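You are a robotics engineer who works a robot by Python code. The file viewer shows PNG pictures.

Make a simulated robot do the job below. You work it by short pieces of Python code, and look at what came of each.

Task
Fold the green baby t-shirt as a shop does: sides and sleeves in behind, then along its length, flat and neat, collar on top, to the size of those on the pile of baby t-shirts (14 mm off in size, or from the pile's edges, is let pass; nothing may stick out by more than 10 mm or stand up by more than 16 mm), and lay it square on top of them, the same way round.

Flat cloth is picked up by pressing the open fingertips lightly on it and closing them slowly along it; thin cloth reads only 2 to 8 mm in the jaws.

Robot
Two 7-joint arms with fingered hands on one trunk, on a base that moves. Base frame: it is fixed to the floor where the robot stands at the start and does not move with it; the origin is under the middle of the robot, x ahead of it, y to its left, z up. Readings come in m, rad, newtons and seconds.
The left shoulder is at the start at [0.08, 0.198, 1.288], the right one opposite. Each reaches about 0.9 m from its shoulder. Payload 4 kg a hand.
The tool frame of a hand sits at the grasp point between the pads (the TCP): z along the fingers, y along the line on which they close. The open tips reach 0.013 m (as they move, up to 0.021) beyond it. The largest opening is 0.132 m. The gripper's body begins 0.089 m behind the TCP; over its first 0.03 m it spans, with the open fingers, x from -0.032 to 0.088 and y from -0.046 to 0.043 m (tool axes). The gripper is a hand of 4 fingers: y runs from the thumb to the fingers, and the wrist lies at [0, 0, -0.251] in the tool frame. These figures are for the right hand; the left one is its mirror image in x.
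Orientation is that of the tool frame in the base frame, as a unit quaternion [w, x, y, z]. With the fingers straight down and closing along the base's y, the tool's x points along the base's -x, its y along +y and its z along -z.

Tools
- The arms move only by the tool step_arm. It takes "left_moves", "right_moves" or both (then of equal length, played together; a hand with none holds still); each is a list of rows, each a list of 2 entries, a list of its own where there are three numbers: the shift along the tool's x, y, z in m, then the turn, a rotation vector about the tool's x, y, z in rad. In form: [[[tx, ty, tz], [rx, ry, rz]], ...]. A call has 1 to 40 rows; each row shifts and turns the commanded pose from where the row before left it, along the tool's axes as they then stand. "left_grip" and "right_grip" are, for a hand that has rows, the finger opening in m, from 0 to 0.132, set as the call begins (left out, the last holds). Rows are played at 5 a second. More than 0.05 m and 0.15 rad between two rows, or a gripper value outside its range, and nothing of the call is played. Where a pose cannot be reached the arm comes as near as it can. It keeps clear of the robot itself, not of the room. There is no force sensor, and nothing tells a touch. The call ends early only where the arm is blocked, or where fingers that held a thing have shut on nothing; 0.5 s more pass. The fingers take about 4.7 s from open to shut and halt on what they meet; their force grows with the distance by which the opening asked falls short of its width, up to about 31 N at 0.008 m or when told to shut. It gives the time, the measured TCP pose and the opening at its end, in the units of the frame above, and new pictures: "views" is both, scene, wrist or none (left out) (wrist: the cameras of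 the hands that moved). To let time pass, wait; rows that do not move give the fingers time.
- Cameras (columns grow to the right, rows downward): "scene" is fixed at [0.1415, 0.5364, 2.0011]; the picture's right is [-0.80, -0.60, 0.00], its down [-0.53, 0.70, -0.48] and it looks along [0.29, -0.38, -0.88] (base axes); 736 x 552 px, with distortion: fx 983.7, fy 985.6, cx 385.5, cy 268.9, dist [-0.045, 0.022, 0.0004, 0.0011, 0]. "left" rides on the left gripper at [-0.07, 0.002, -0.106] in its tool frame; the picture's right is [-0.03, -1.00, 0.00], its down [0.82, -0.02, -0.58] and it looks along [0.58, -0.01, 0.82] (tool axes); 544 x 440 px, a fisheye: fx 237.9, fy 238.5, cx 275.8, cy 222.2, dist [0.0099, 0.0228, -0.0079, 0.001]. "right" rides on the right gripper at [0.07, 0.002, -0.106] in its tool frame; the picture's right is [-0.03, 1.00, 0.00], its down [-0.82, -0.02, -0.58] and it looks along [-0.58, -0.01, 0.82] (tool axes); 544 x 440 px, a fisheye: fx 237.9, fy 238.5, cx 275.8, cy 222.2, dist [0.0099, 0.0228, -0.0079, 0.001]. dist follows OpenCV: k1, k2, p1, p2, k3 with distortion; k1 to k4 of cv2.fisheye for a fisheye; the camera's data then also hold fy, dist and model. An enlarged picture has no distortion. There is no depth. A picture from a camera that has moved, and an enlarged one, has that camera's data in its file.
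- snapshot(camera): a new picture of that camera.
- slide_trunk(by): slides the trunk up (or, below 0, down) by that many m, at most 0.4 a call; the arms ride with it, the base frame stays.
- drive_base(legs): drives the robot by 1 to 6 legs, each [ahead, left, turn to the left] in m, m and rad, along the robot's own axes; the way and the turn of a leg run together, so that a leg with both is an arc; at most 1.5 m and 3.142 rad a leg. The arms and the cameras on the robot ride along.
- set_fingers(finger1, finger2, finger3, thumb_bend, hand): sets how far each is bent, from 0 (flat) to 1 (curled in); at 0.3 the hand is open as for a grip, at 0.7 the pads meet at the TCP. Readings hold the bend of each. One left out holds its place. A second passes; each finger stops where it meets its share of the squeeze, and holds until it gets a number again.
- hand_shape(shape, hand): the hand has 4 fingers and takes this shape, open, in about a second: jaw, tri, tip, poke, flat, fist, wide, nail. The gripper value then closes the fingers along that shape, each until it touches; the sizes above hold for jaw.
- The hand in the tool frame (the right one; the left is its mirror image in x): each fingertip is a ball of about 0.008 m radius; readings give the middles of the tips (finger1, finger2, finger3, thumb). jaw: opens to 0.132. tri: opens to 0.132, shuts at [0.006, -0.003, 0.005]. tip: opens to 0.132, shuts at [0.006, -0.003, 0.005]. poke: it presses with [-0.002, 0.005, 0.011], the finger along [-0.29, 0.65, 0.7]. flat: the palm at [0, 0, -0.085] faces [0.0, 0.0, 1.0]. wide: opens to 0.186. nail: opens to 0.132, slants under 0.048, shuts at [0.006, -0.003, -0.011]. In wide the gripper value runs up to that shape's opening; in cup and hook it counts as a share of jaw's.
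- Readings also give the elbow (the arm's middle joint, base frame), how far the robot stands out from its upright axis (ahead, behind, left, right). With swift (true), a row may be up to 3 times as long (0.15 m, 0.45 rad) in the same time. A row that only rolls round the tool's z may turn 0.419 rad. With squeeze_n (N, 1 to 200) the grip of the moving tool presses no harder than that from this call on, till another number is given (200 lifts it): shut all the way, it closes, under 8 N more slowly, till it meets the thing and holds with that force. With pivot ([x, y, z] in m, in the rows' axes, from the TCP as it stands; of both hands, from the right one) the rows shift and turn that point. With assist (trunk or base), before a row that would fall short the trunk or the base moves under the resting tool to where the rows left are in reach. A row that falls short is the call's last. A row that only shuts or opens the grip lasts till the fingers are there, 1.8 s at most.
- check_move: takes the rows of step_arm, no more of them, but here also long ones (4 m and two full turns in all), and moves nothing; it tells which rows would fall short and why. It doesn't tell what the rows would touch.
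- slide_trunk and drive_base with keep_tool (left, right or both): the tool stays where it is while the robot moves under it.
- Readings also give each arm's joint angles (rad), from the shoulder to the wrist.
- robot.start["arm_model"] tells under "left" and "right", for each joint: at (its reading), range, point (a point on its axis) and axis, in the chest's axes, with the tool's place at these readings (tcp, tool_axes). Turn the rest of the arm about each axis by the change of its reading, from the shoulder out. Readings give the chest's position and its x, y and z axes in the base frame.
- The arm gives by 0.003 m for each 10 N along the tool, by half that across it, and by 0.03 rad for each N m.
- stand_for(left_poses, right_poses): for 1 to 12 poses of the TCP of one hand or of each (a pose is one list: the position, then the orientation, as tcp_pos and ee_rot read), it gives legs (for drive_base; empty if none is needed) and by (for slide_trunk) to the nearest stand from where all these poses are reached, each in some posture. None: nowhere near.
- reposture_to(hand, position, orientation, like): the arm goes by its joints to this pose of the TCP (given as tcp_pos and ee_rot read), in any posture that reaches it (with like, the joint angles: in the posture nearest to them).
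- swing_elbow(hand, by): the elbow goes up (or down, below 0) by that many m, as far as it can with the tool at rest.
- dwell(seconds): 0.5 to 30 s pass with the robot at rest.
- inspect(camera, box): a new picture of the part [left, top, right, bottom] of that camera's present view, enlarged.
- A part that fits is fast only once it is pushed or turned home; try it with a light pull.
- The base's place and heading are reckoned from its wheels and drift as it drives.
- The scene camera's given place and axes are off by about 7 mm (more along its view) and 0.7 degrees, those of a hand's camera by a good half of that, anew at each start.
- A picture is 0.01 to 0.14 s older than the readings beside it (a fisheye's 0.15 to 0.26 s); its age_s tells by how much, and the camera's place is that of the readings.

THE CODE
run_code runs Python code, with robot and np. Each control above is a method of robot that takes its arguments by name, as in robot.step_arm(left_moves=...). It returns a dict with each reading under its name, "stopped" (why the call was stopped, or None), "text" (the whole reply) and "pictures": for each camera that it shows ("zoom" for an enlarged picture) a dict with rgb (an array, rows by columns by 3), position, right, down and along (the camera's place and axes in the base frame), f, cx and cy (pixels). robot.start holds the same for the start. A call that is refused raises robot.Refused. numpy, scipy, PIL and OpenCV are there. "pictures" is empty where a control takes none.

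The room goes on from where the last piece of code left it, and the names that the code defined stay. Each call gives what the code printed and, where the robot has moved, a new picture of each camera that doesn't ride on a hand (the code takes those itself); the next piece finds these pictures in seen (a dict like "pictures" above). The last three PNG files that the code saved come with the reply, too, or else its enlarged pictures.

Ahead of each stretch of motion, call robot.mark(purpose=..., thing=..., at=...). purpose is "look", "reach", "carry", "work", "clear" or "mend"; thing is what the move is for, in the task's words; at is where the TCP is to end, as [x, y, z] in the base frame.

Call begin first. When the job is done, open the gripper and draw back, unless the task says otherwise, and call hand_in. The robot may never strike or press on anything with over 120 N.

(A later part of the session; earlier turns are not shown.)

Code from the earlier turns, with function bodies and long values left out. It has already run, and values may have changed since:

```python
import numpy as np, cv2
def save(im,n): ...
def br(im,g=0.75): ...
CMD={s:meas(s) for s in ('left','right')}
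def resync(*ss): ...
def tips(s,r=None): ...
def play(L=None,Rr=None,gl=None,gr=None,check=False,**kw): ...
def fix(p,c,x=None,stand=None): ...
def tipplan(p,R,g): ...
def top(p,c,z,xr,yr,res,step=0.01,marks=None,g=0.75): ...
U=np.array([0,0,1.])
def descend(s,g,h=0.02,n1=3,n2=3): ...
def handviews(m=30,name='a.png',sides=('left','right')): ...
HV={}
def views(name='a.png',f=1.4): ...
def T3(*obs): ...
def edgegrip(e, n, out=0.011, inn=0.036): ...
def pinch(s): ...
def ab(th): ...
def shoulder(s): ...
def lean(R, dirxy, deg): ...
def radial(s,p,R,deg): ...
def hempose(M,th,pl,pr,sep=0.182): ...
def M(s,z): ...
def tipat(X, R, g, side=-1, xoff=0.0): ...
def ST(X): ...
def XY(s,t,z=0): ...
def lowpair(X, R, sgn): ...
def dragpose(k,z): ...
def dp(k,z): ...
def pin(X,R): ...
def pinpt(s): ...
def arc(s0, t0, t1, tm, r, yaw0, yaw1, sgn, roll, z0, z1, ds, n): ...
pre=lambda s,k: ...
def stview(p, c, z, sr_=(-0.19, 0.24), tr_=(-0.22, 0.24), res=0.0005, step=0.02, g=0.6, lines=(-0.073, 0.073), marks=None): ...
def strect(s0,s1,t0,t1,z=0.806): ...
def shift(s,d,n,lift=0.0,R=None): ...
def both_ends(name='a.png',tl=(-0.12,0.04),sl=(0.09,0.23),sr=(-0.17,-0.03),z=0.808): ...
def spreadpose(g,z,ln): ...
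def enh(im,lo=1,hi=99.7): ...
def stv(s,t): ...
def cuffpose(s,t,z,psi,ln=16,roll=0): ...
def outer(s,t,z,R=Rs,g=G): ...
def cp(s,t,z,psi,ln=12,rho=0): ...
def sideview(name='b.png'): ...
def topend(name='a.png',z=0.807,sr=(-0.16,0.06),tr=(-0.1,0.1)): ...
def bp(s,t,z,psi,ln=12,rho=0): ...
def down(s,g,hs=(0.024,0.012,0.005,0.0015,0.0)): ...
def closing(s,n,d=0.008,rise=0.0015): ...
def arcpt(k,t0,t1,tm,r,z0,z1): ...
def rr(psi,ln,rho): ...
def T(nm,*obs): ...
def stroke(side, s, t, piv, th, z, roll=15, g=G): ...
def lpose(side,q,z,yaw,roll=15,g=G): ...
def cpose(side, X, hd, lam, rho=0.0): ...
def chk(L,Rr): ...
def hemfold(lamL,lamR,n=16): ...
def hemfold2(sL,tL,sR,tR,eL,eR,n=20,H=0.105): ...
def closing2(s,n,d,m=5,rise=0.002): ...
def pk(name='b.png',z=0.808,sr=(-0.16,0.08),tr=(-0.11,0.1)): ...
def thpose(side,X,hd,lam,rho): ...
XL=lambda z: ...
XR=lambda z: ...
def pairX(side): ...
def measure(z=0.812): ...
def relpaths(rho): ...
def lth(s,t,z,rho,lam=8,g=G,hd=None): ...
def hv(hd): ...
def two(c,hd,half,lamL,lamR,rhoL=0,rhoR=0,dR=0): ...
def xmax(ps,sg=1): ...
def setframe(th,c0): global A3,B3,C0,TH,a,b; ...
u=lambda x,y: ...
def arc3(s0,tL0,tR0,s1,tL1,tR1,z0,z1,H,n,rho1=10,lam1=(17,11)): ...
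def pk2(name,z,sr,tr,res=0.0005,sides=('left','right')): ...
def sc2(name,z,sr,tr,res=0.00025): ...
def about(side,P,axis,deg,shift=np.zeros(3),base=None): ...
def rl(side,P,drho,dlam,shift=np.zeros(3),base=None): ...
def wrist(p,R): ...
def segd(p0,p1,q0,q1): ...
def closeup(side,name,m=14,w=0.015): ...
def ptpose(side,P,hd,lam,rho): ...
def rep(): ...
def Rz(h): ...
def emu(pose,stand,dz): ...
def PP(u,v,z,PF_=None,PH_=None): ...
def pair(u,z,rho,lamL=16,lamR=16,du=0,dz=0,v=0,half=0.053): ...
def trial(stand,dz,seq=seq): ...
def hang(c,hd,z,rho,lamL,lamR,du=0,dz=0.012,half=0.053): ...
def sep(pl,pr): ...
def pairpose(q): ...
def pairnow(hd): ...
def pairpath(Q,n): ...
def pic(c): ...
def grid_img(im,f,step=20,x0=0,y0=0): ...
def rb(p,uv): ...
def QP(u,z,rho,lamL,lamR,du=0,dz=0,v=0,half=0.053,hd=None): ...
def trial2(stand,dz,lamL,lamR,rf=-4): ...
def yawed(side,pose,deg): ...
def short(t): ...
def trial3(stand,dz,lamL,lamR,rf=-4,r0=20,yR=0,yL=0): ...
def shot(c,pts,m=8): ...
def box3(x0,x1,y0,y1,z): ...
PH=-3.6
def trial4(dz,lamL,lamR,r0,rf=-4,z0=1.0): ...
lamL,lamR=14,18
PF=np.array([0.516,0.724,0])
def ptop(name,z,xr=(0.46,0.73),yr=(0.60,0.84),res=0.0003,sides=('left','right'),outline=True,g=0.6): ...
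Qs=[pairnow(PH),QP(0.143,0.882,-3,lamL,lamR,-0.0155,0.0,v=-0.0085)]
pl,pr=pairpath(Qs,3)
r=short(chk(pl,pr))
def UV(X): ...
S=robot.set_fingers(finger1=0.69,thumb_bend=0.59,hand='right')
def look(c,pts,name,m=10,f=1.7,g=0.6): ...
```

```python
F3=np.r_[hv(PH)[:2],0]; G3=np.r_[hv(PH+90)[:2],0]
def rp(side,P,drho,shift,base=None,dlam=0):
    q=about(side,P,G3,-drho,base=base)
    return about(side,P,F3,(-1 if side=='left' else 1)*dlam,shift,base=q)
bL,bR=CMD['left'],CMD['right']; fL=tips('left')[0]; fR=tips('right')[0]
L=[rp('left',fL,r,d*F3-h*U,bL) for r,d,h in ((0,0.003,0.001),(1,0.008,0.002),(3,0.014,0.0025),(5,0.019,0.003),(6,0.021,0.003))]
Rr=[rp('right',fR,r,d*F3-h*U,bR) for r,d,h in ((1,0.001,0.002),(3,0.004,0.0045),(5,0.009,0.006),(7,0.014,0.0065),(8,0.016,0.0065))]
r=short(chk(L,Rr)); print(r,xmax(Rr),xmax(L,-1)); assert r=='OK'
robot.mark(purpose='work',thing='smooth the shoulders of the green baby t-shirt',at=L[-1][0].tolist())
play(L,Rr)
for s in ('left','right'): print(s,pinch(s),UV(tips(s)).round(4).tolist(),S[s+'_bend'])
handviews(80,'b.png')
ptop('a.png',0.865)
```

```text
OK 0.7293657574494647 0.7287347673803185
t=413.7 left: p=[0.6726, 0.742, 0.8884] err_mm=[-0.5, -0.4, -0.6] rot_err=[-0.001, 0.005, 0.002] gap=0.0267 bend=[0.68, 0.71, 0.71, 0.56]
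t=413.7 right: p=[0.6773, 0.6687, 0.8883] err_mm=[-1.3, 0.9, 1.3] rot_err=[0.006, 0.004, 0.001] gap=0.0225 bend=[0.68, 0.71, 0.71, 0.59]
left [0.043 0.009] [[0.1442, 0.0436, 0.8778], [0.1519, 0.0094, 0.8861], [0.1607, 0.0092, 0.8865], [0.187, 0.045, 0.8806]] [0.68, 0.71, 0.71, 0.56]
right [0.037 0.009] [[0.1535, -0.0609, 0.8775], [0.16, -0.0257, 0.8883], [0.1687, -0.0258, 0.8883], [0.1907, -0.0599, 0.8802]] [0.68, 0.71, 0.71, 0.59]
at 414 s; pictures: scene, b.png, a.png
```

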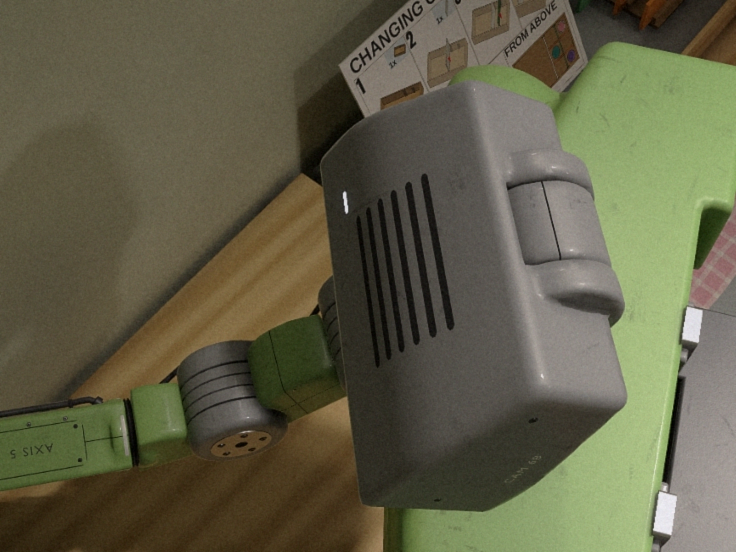

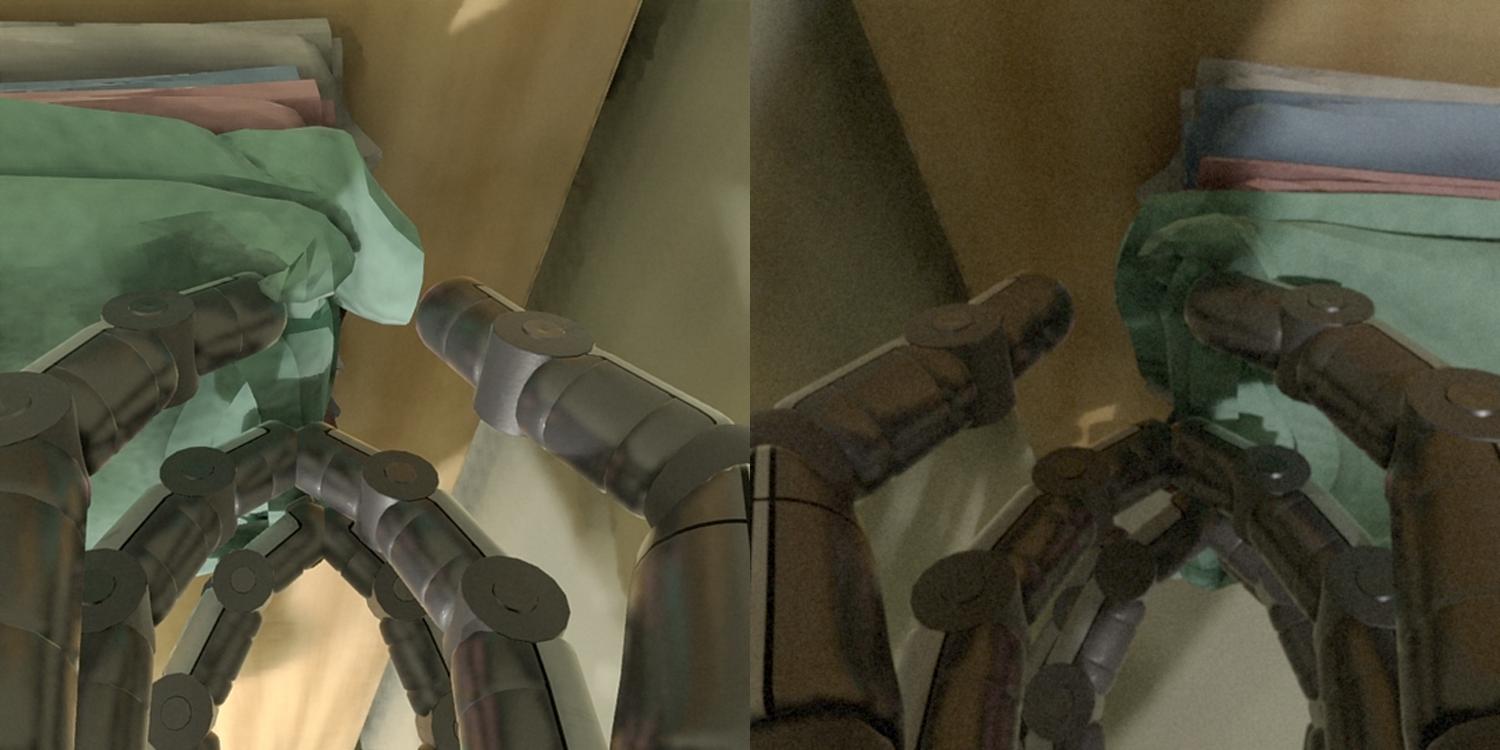

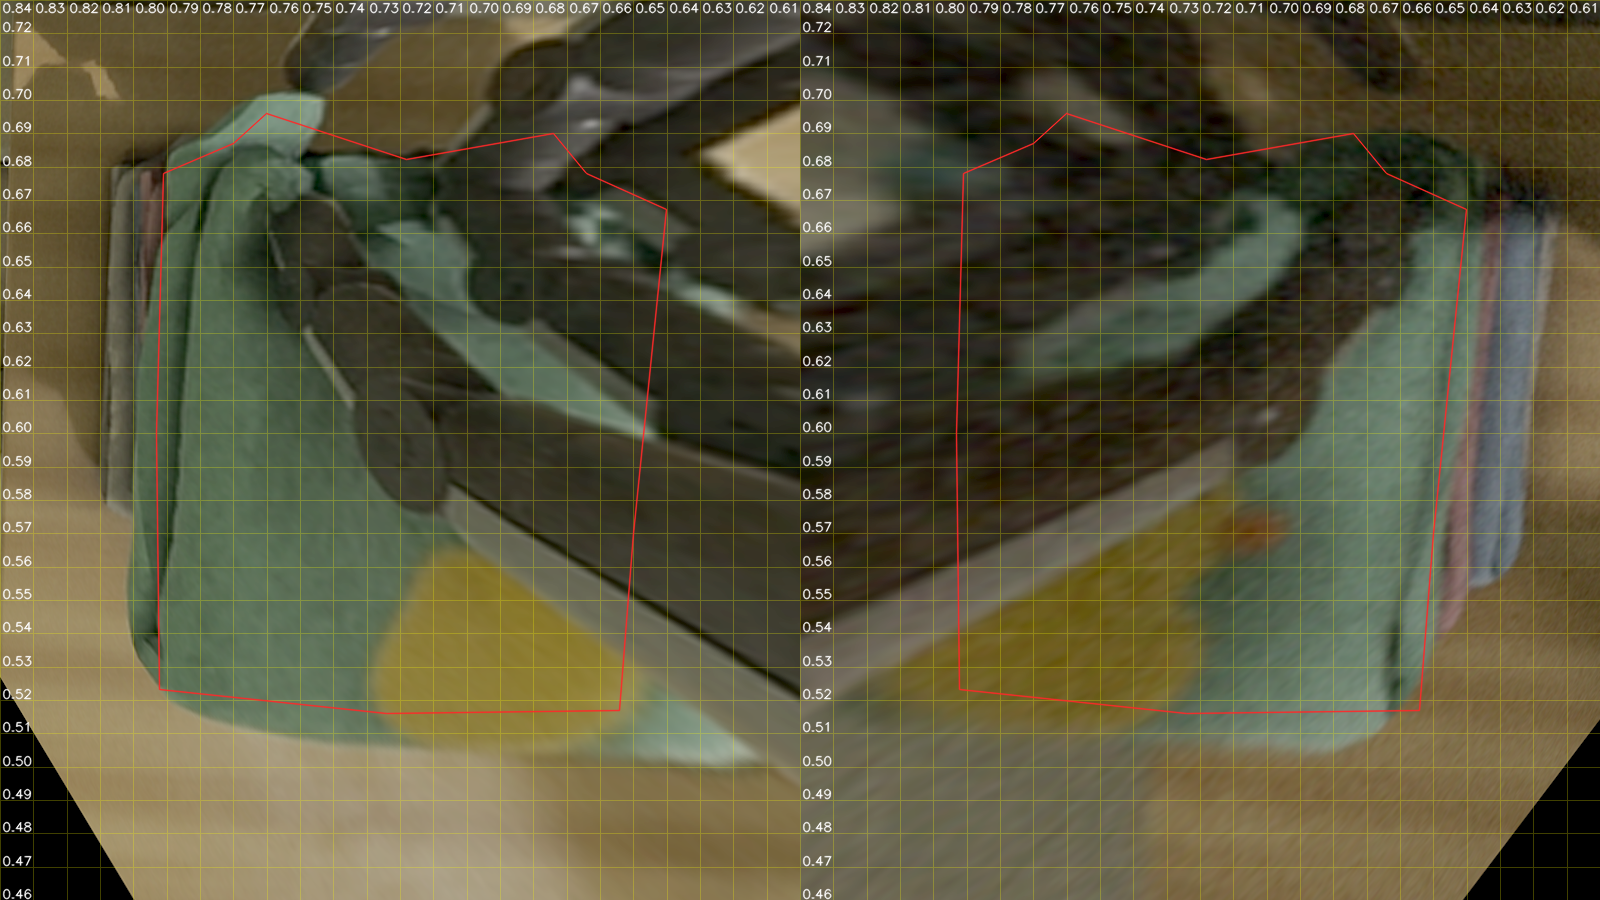

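```python
bL,bR=CMD['left'],CMD['right']; fL=tips('left')[0]; fR=tips('right')[0]
st_=((0,-0.004,0.004,0),(1,-0.011,0.013,0.001),(3,-0.020,0.030,0.005),(5,-0.028,0.050,0.012),(6,-0.033,0.064,0.017),(6,-0.035,0.068,0.018))
L=[rp('left',fL,r,d*F3+h*U+w*G3,bL) for r,d,h,w in st_]
Rr=[rp('right',fR,r,d*F3+h*U-w*G3,bR) for r,d,h,w in st_]
r=short(chk(L,Rr)); print(r); assert r=='OK'
robot.mark(purpose='clear',thing='folded green baby t-shirt',at=L[-1][0].tolist())
play(L,Rr)
ptop('a.png',0.868,xr=(0.49,0.73))
views('b.png')
for c in ('left','right'): print(HV[c]['position'])
```

```text
OK
t=416.2 left: p=[0.6387, 0.7625, 0.9566] err_mm=[0.6, -0.2, -1.5] rot_err=[-0.002, 0.003, 0.0] gap=0.0258 bend=[0.69, 0.71, 0.71, 0.56]
t=416.2 right: p=[0.6416, 0.6523, 0.9559] err_mm=[0.1, 0.2, -0.4] rot_err=[0.006, -0.002, -0.002] gap=0.0212 bend=[0.69, 0.71, 0.71, 0.59]
Traceback (most recent call last):
  File "code191", line 10, in <module>
    for c in ('left','right'): print(HV[c]['position'])
                                     ~~~~~^^^^^^^^^^^^
TypeError: tuple indices must be integers or slices, not str
at 416 s; pictures: scene, a.png, b.png
```

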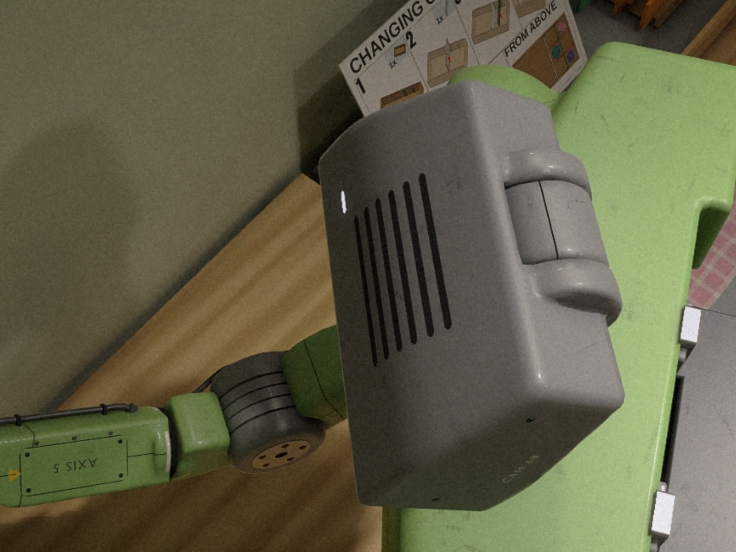

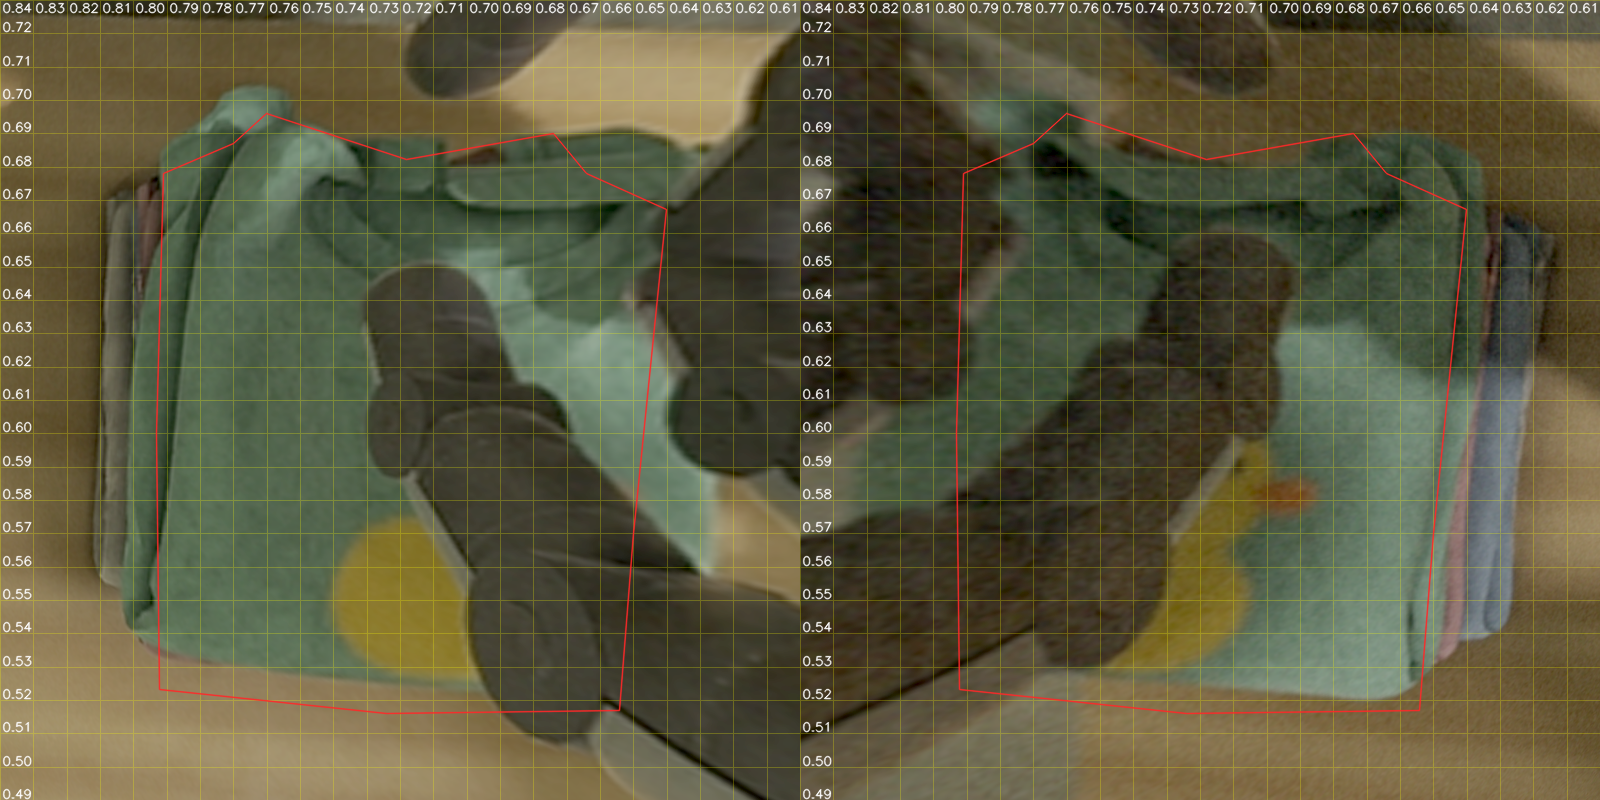

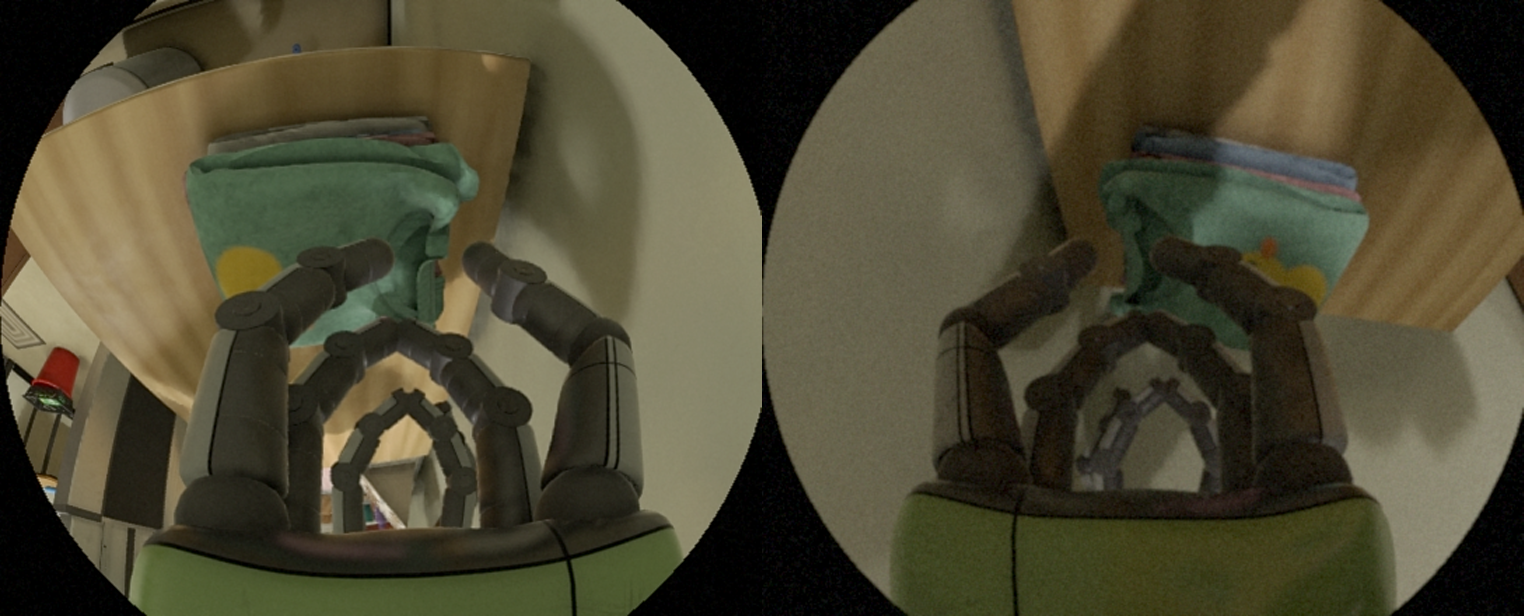

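```python
def camz(c,pts,name,m=6,f=1.9,g=0.6):
    p,q=shot(c,pts,m); HV[c]=q
    d=q[1] if isinstance(q,tuple) else q
    im=q['rgb'] if not isinstance(q,tuple) else None
    return p,q
p,q=shot('left',box3(0.63,0.71,0.63,0.80,0.868)); print(type(q), [type(x) for x in q] if isinstance(q,tuple) else q.keys())
print(type(HV['left']), len(HV['left']))
qL=look('left',box3(0.62,0.71,0.63,0.81,0.868),'a.png',m=4,f=2.0)
qR=look('right',box3(0.62,0.71,0.62,0.80,0.868),'b.png',m=4,f=2.0,g=0.5)
print(qL['position'],qR['position'])
```

```text
<class 'dict'> dict_keys(['position', 'right', 'down', 'along', 'f', 'cx', 'cy', 'age_s', 'rgb'])
<class 'tuple'> 2
[0.63  0.857 1.041] [0.619 0.554 1.033]
at 416 s; pictures: a.png, b.png
```

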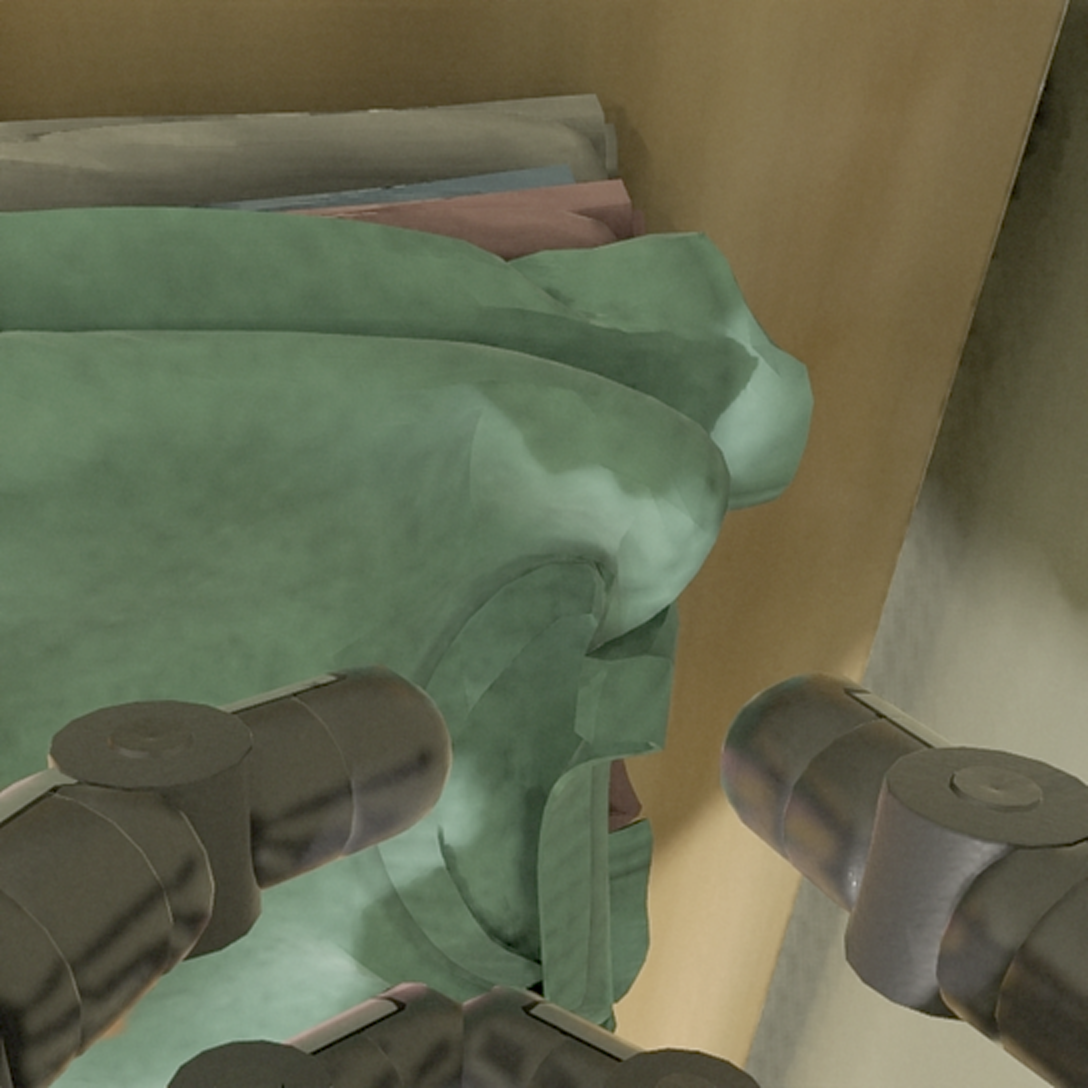

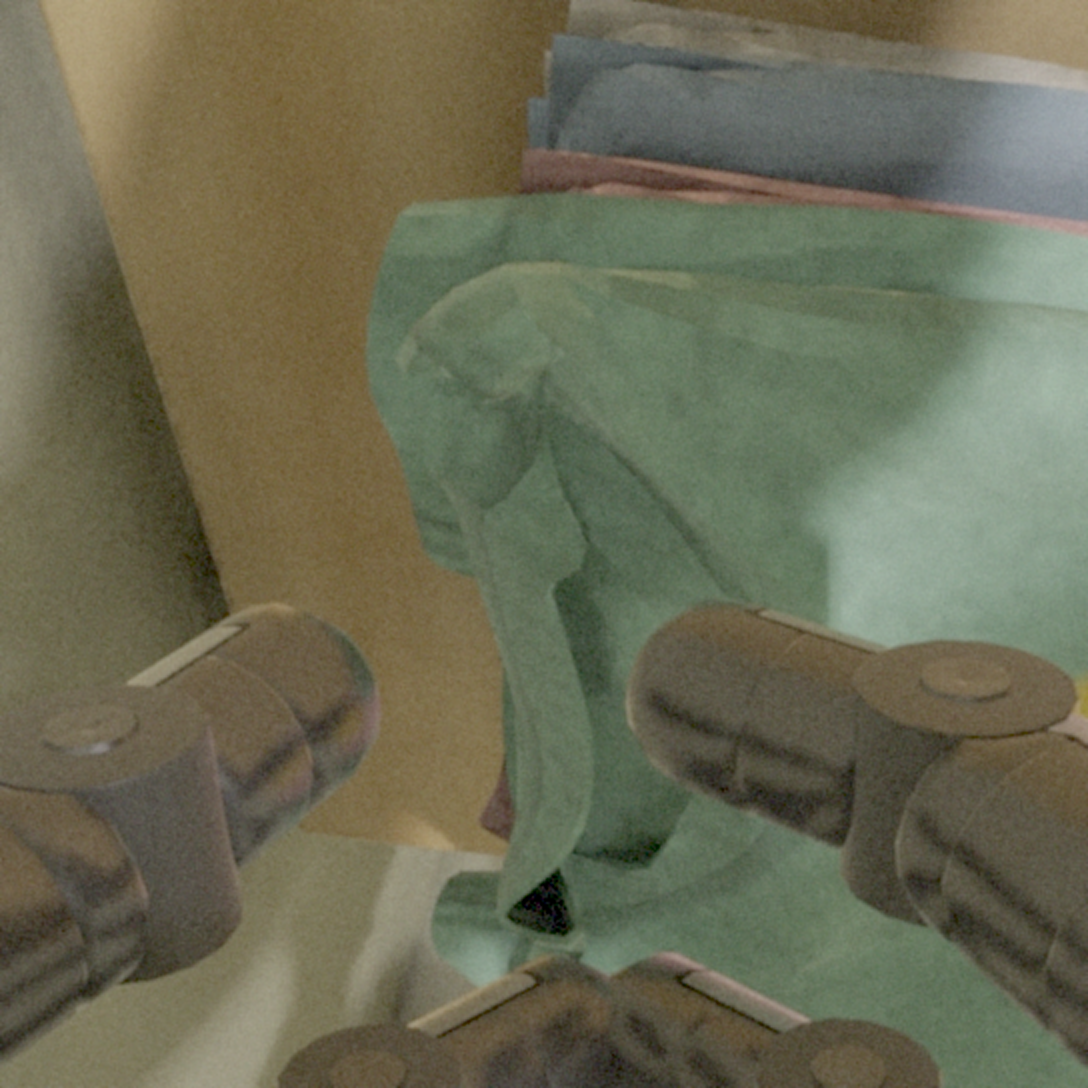

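```python
robot.mark(purpose='clear',thing='folded green baby t-shirt',at=CMD['left'][0].tolist())
S=robot.hand_shape(shape='jaw',hand='left'); S=robot.hand_shape(shape='jaw',hand='right')
print(S['left_finger_gap'],S['right_finger_gap'])
ptop('a.png',0.868,xr=(0.49,0.73))
qL=look('left',box3(0.62,0.71,0.63,0.81,0.868),'b.png',m=4,f=2.0)
qR=look('right',box3(0.62,0.71,0.62,0.80,0.868),'c.png',m=4,f=2.0,g=0.5)
```

```text
0.1317 0.1231
at 418 s; pictures: scene, a.png, b.png, c.png
```

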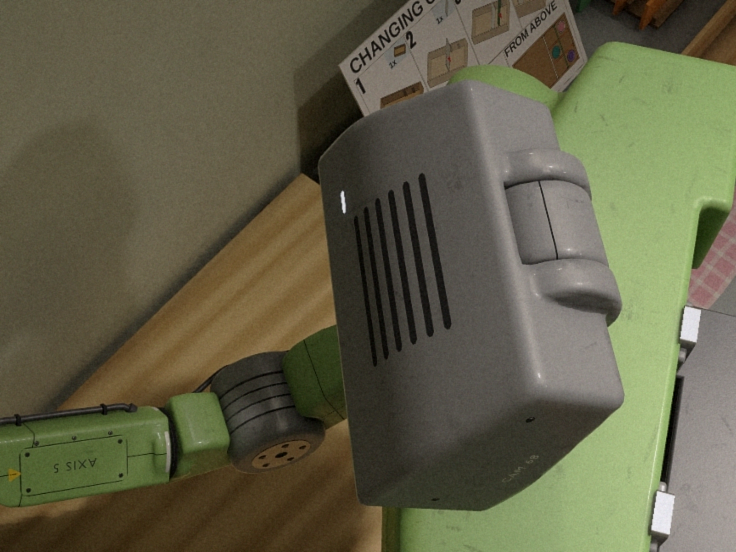

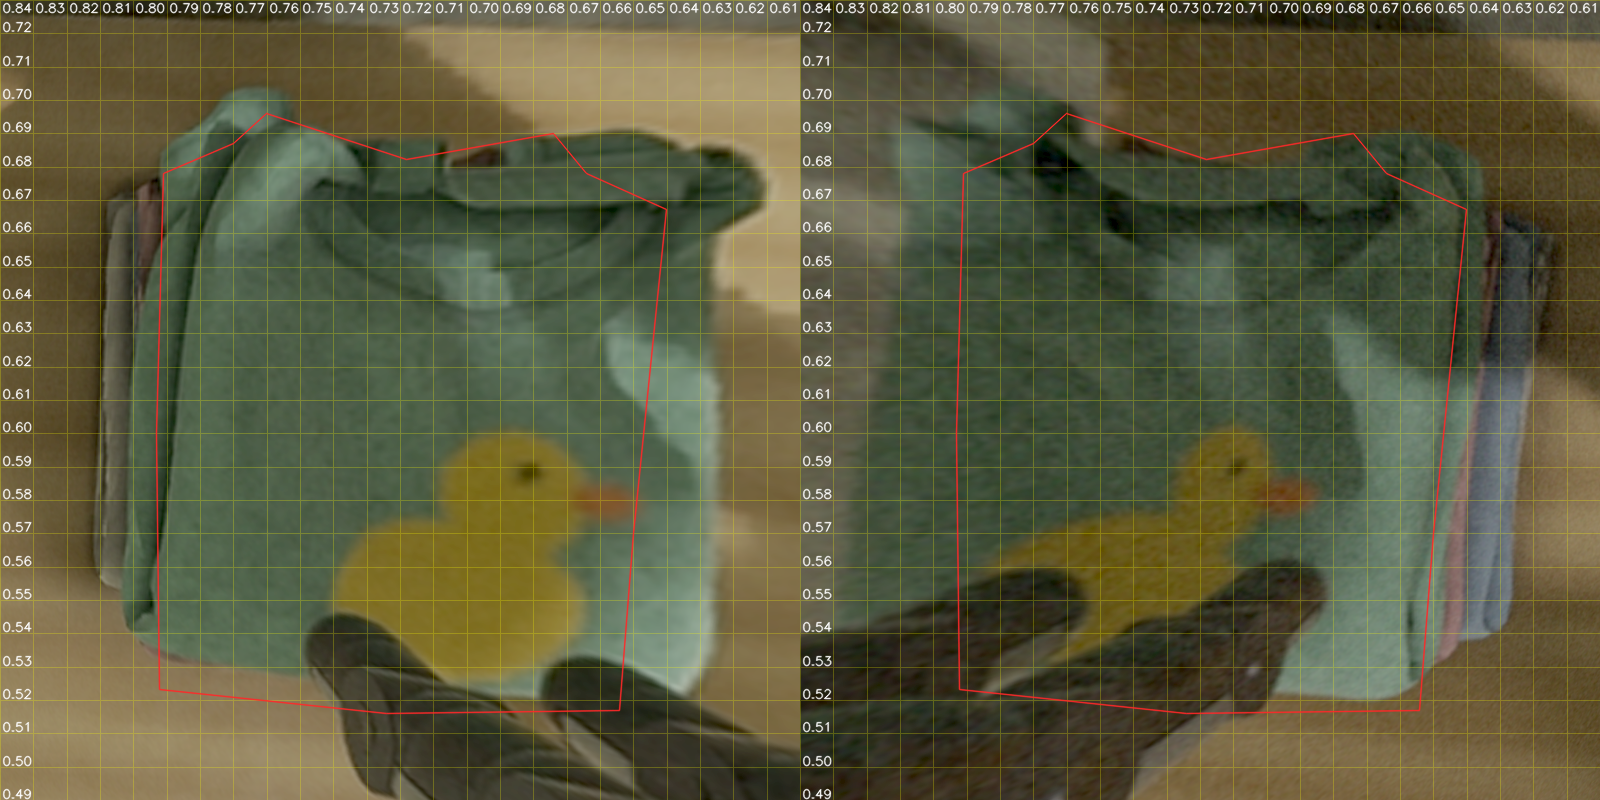

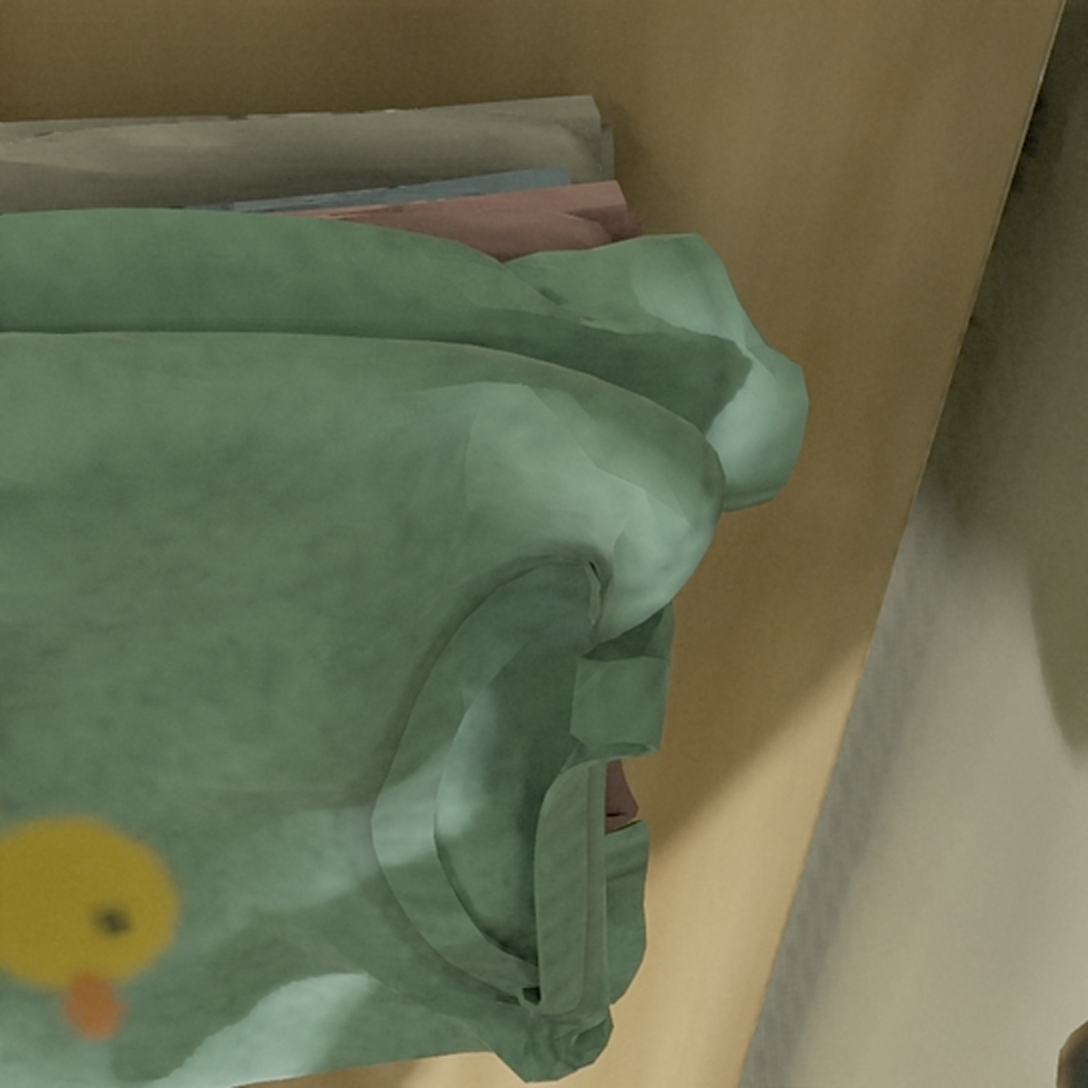

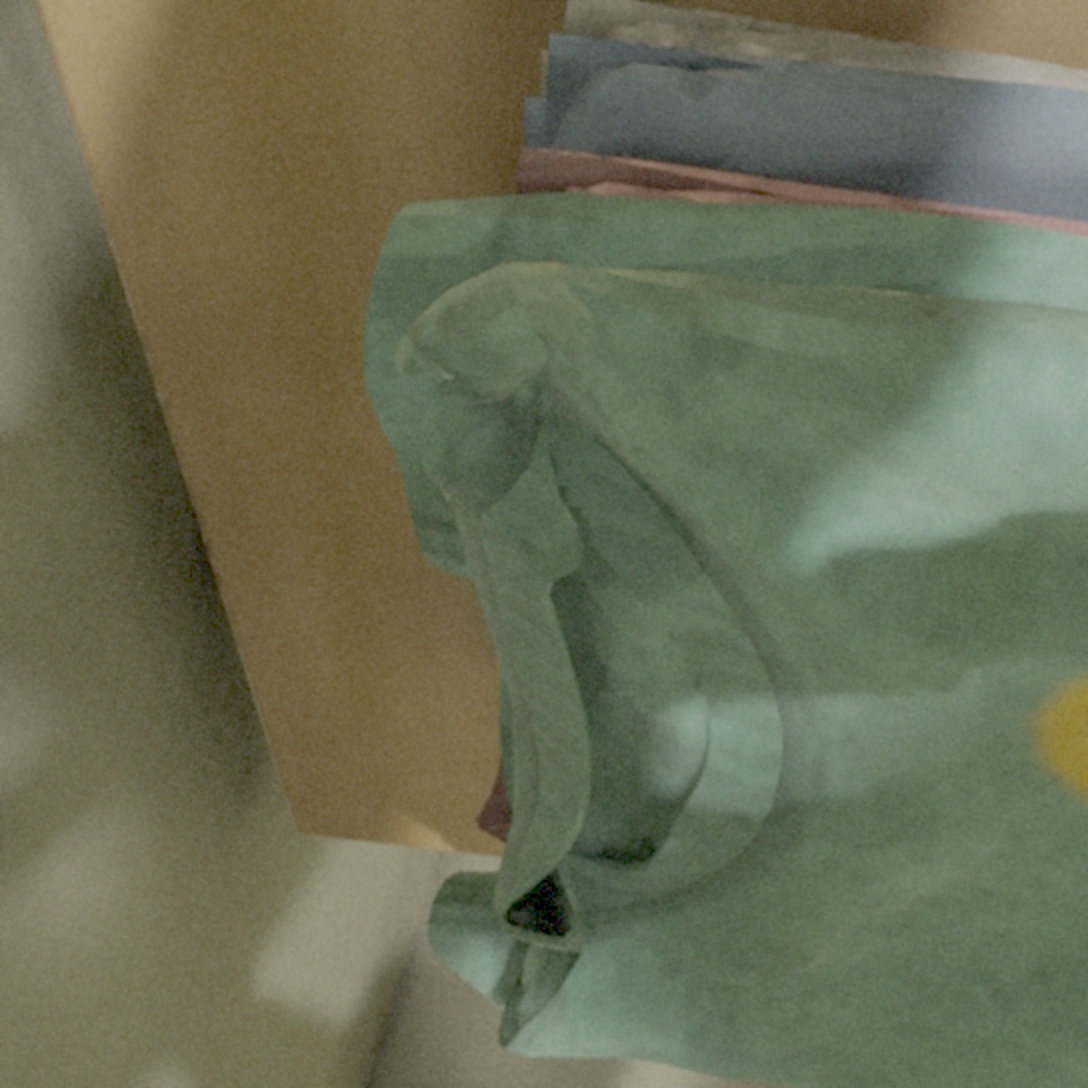

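```python
resync()
def QG(u,z,rho,lamL,lamR,v=-0.005,half=0.053,du=0,dz=0,hd=-5.0):
    c=PP(u,v,z); return [c[0],c[1],z,hd,rho,rho,lamL,lamR,du,dz,half]
q0=pairnow(-5.0); print(q0.round(3))
Qs=[q0,QG(0.115,0.91,6,15,15,half=0.057),QG(0.114,0.884,4,14,14),QG(0.114,0.8775,4,14,14)]
pl,pr=pairpath(Qs,22); r=short(chk(pl,pr)); print(r,xmax(pr),xmax(pl,-1))
if r!='OK':
    Qs=[q0,QG(0.115,0.91,6,15,17,half=0.057),QG(0.114,0.884,4,14,17),QG(0.114,0.8775,4,14,17)]
    pl,pr=pairpath(Qs,22); r=short(chk(pl,pr)); print(r)
assert r=='OK'
robot.mark(purpose='reach',thing='chest of the folded green baby t-shirt',at=pl[-1][0].tolist())
play(pl,pr,0.012,0.012)
def rep2():
    for s in ('left','right'): print(s,UV(tips(s)).round(4).tolist(),S[s+'_bend'])
rep2()
handviews(90,'b.png')
```

```text
[ 0.642  0.708  0.947 -5.     9.209 10.666 13.936 18.585 -0.014 -0.002  0.071]
OK 0.6860344240532341 0.6899531067575148
t=423.1 left: p=[0.6319, 0.7484, 0.8889] err_mm=[-0.1, -0.1, 2.2] rot_err=[0.006, -0.001, -0.001] gap=0.0115 bend=[0.67, 0.67, 0.67, 0.67]
t=423.1 right: p=[0.6254, 0.6746, 0.8881] err_mm=[-0.2, -0.7, 1.4] rot_err=[-0.003, 0.0, 0.004] gap=0.0109 bend=[0.67, 0.67, 0.67, 0.67]
left [[0.1025, 0.0486, 0.8788], [0.101, 0.0127, 0.8871], [0.1284, 0.0127, 0.8895], [0.129, 0.0493, 0.8809]] [0.67, 0.67, 0.67, 0.67]
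right [[0.0991, -0.0578, 0.8778], [0.1, -0.023, 0.8865], [0.1271, -0.0244, 0.8889], [0.1272, -0.0595, 0.8796]] [0.67, 0.67, 0.67, 0.67]
at 423 s; pictures: scene, b.png
```

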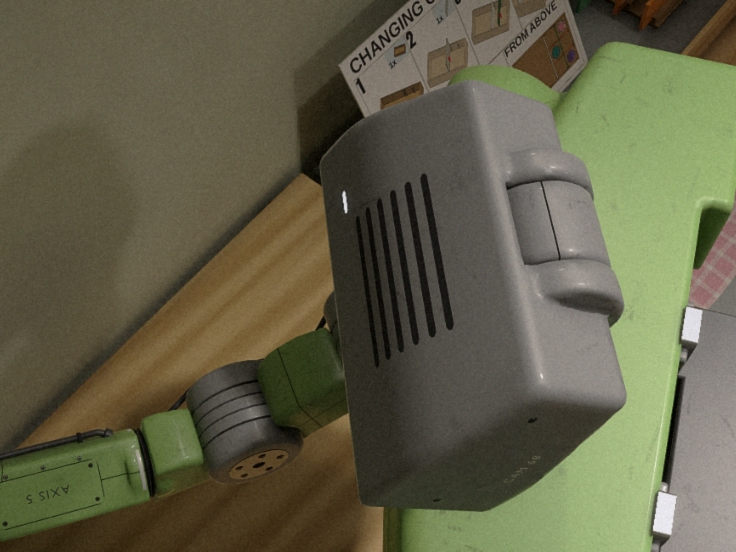

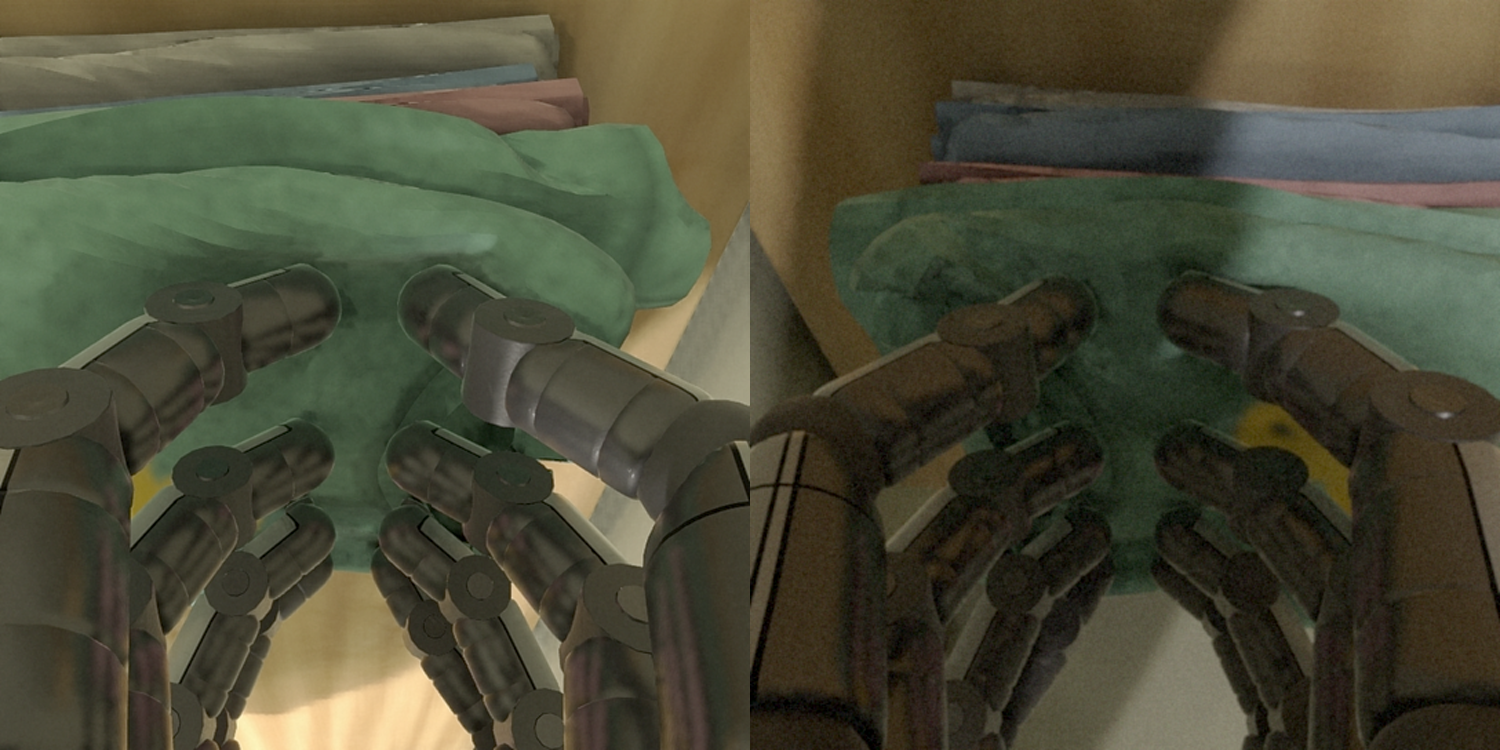

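```python
def nudge(dL,dR,n=1):
    pL,RL=CMD['left']; pR,RR=CMD['right']
    ks=np.arange(1,n+1)/n
    return play([(pL+np.asarray(dL)*k,RL) for k in ks] if dL is not None else None,[(pR+np.asarray(dR)*k,RR) for k in ks] if dR is not None else None)
nudge(-0.003*U,-0.003*U,2); rep2()
```

```text
t=424.1 left: p=[0.632, 0.7488, 0.8872] err_mm=[-0.0, 0.3, 3.5] rot_err=[0.008, 0.0, -0.001] gap=0.0126 bend=[0.67, 0.67, 0.67, 0.66]
t=424.1 right: p=[0.6254, 0.6744, 0.8859] err_mm=[-0.2, -0.9, 2.2] rot_err=[-0.006, 0.0, 0.004] gap=0.0122 bend=[0.68, 0.69, 0.69, 0.66]
left [[0.1025, 0.0491, 0.8772], [0.1011, 0.0131, 0.8854], [0.1284, 0.0131, 0.8877], [0.1293, 0.0478, 0.8785]] [0.67, 0.67, 0.67, 0.66]
right [[0.1001, -0.0586, 0.8777], [0.1021, -0.0237, 0.8858], [0.1226, -0.0244, 0.8861], [0.125, -0.0594, 0.8779]] [0.68, 0.69, 0.69, 0.66]
at 424 s; pictures: scene
```

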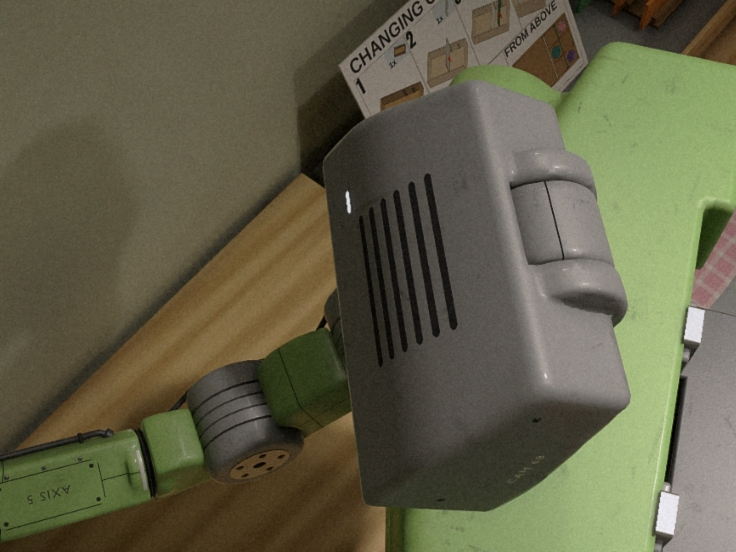

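```python
fL=tips('left')[0]; fR=tips('right')[0]
robot.mark(purpose='work',thing='smooth the collar and shoulders of the green baby t-shirt',at=CMD['left'][0].tolist())
play([rp('left',fL,1.5,0.001*U)],[rp('right',fR,1.5,0.0008*U)])
rep2()
S=robot.set_fingers(finger1=0.67,finger2=0.67,finger3=0.46,thumb_bend=0.46,hand='left')
S=robot.set_fingers(finger1=0.67,finger2=0.67,finger3=0.46,thumb_bend=0.46,hand='right')
rep2()
handviews(80,'b.png')
```

```text
t=425.1 left: p=[0.631, 0.7487, 0.885] err_mm=[-0.8, 0.2, 0.0] rot_err=[-0.0, 0.004, 0.0] gap=0.0101 bend=[0.73, 0.72, 0.71, 0.67]
t=425.1 right: p=[0.6255, 0.6745, 0.886] err_mm=[0.0, -0.8, 1.2] rot_err=[-0.005, 0.001, 0.001] gap=0.0061 bend=[0.7, 0.7, 0.7, 0.68]
left [[0.1098, 0.0487, 0.8794], [0.1071, 0.0142, 0.8873], [0.1183, 0.0141, 0.8876], [0.1218, 0.0495, 0.879]] [0.73, 0.72, 0.71, 0.67]
right [[0.1034, -0.0586, 0.8776], [0.1043, -0.024, 0.8847], [0.122, -0.0237, 0.8857], [0.1222, -0.0594, 0.8774]] [0.7, 0.7, 0.7, 0.68]
left [[0.1073, 0.0485, 0.8787], [0.1018, 0.0136, 0.8849], [0.1624, 0.0112, 0.8902], [0.1623, 0.0473, 0.882]] [0.71, 0.67, 0.46, 0.47]
right [[0.1029, -0.0587, 0.8771], [0.0999, -0.0234, 0.8851], [0.1589, -0.0247, 0.8896], [0.1595, -0.0593, 0.8822]] [0.69, 0.67, 0.47, 0.48]
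at 428 s; pictures: scene, b.png
```

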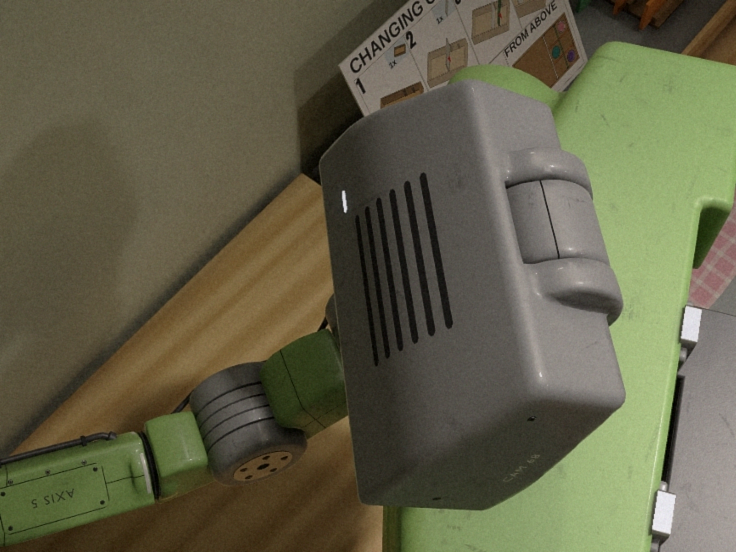

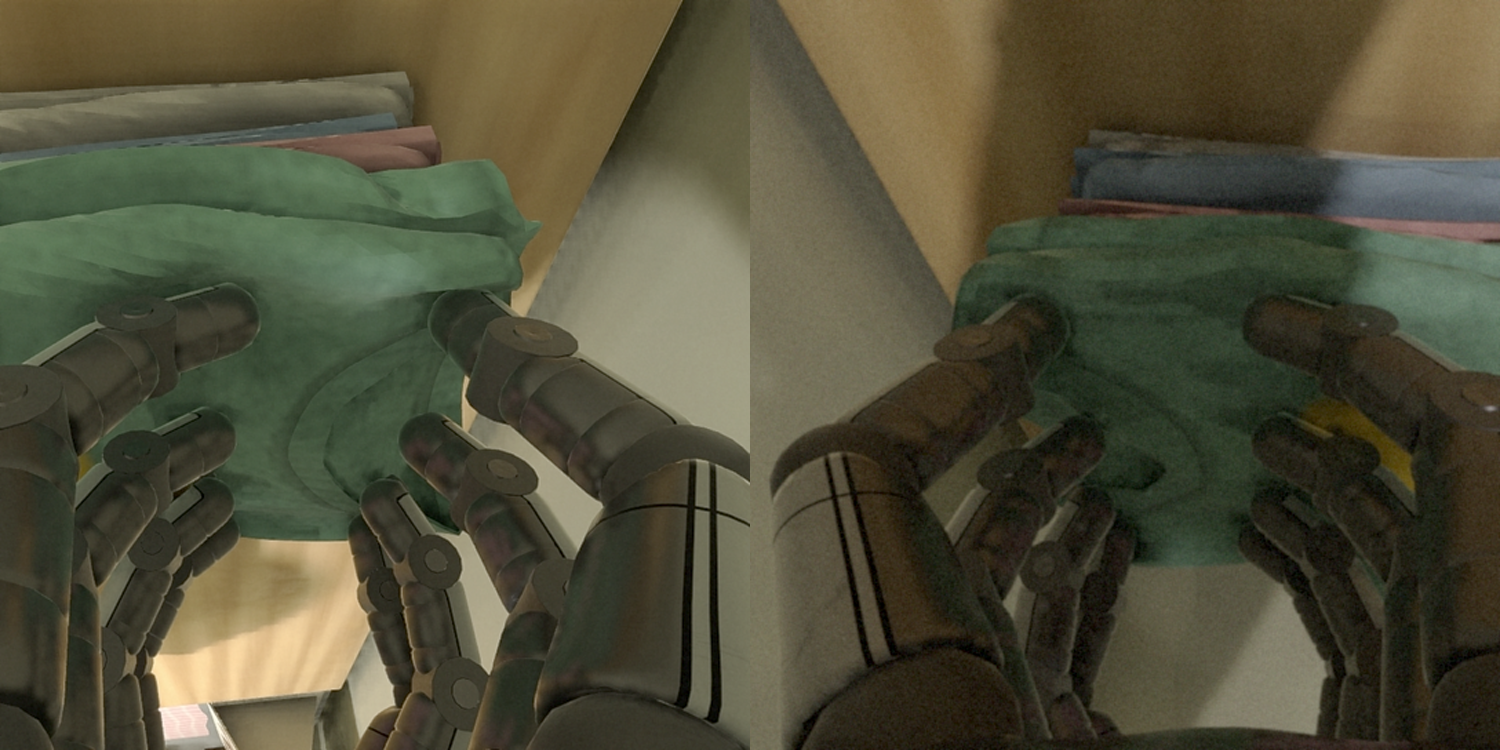

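```python
fL=tips('left')[0]; fR=tips('right')[0]
L=[rp('left',fL,-k,0*U) for k in (2.5,5,7)]; Rr=[rp('right',fR,-k,0*U) for k in (2.5,5,7)]
r=short(chk(L,Rr)); print(r); assert r=='OK'
play(L,Rr); rep2()
ptop('a.png',0.872,xr=(0.49,0.73))
handviews(80,'b.png')
```

```text
OK
t=428.8 left: p=[0.6333, 0.7482, 0.8859] err_mm=[0.7, -0.3, 1.8] rot_err=[-0.0, -0.007, -0.003] gap=0.0401 bend=[0.71, 0.67, 0.46, 0.47]
t=428.8 right: p=[0.6267, 0.6742, 0.886] err_mm=[0.4, -1.1, 2.4] rot_err=[-0.002, -0.005, 0.006] gap=0.0428 bend=[0.69, 0.67, 0.46, 0.48]
left [[0.1077, 0.0487, 0.8788], [0.1021, 0.0138, 0.885], [0.1636, 0.0112, 0.8839], [0.1627, 0.0474, 0.8758]] [0.71, 0.67, 0.46, 0.47]
right [[0.103, -0.0591, 0.878], [0.1009, -0.0238, 0.8862], [0.1607, -0.0251, 0.8839], [0.1609, -0.0603, 0.875]] [0.69, 0.67, 0.46, 0.48]
at 429 s; pictures: scene, a.png, b.png
```

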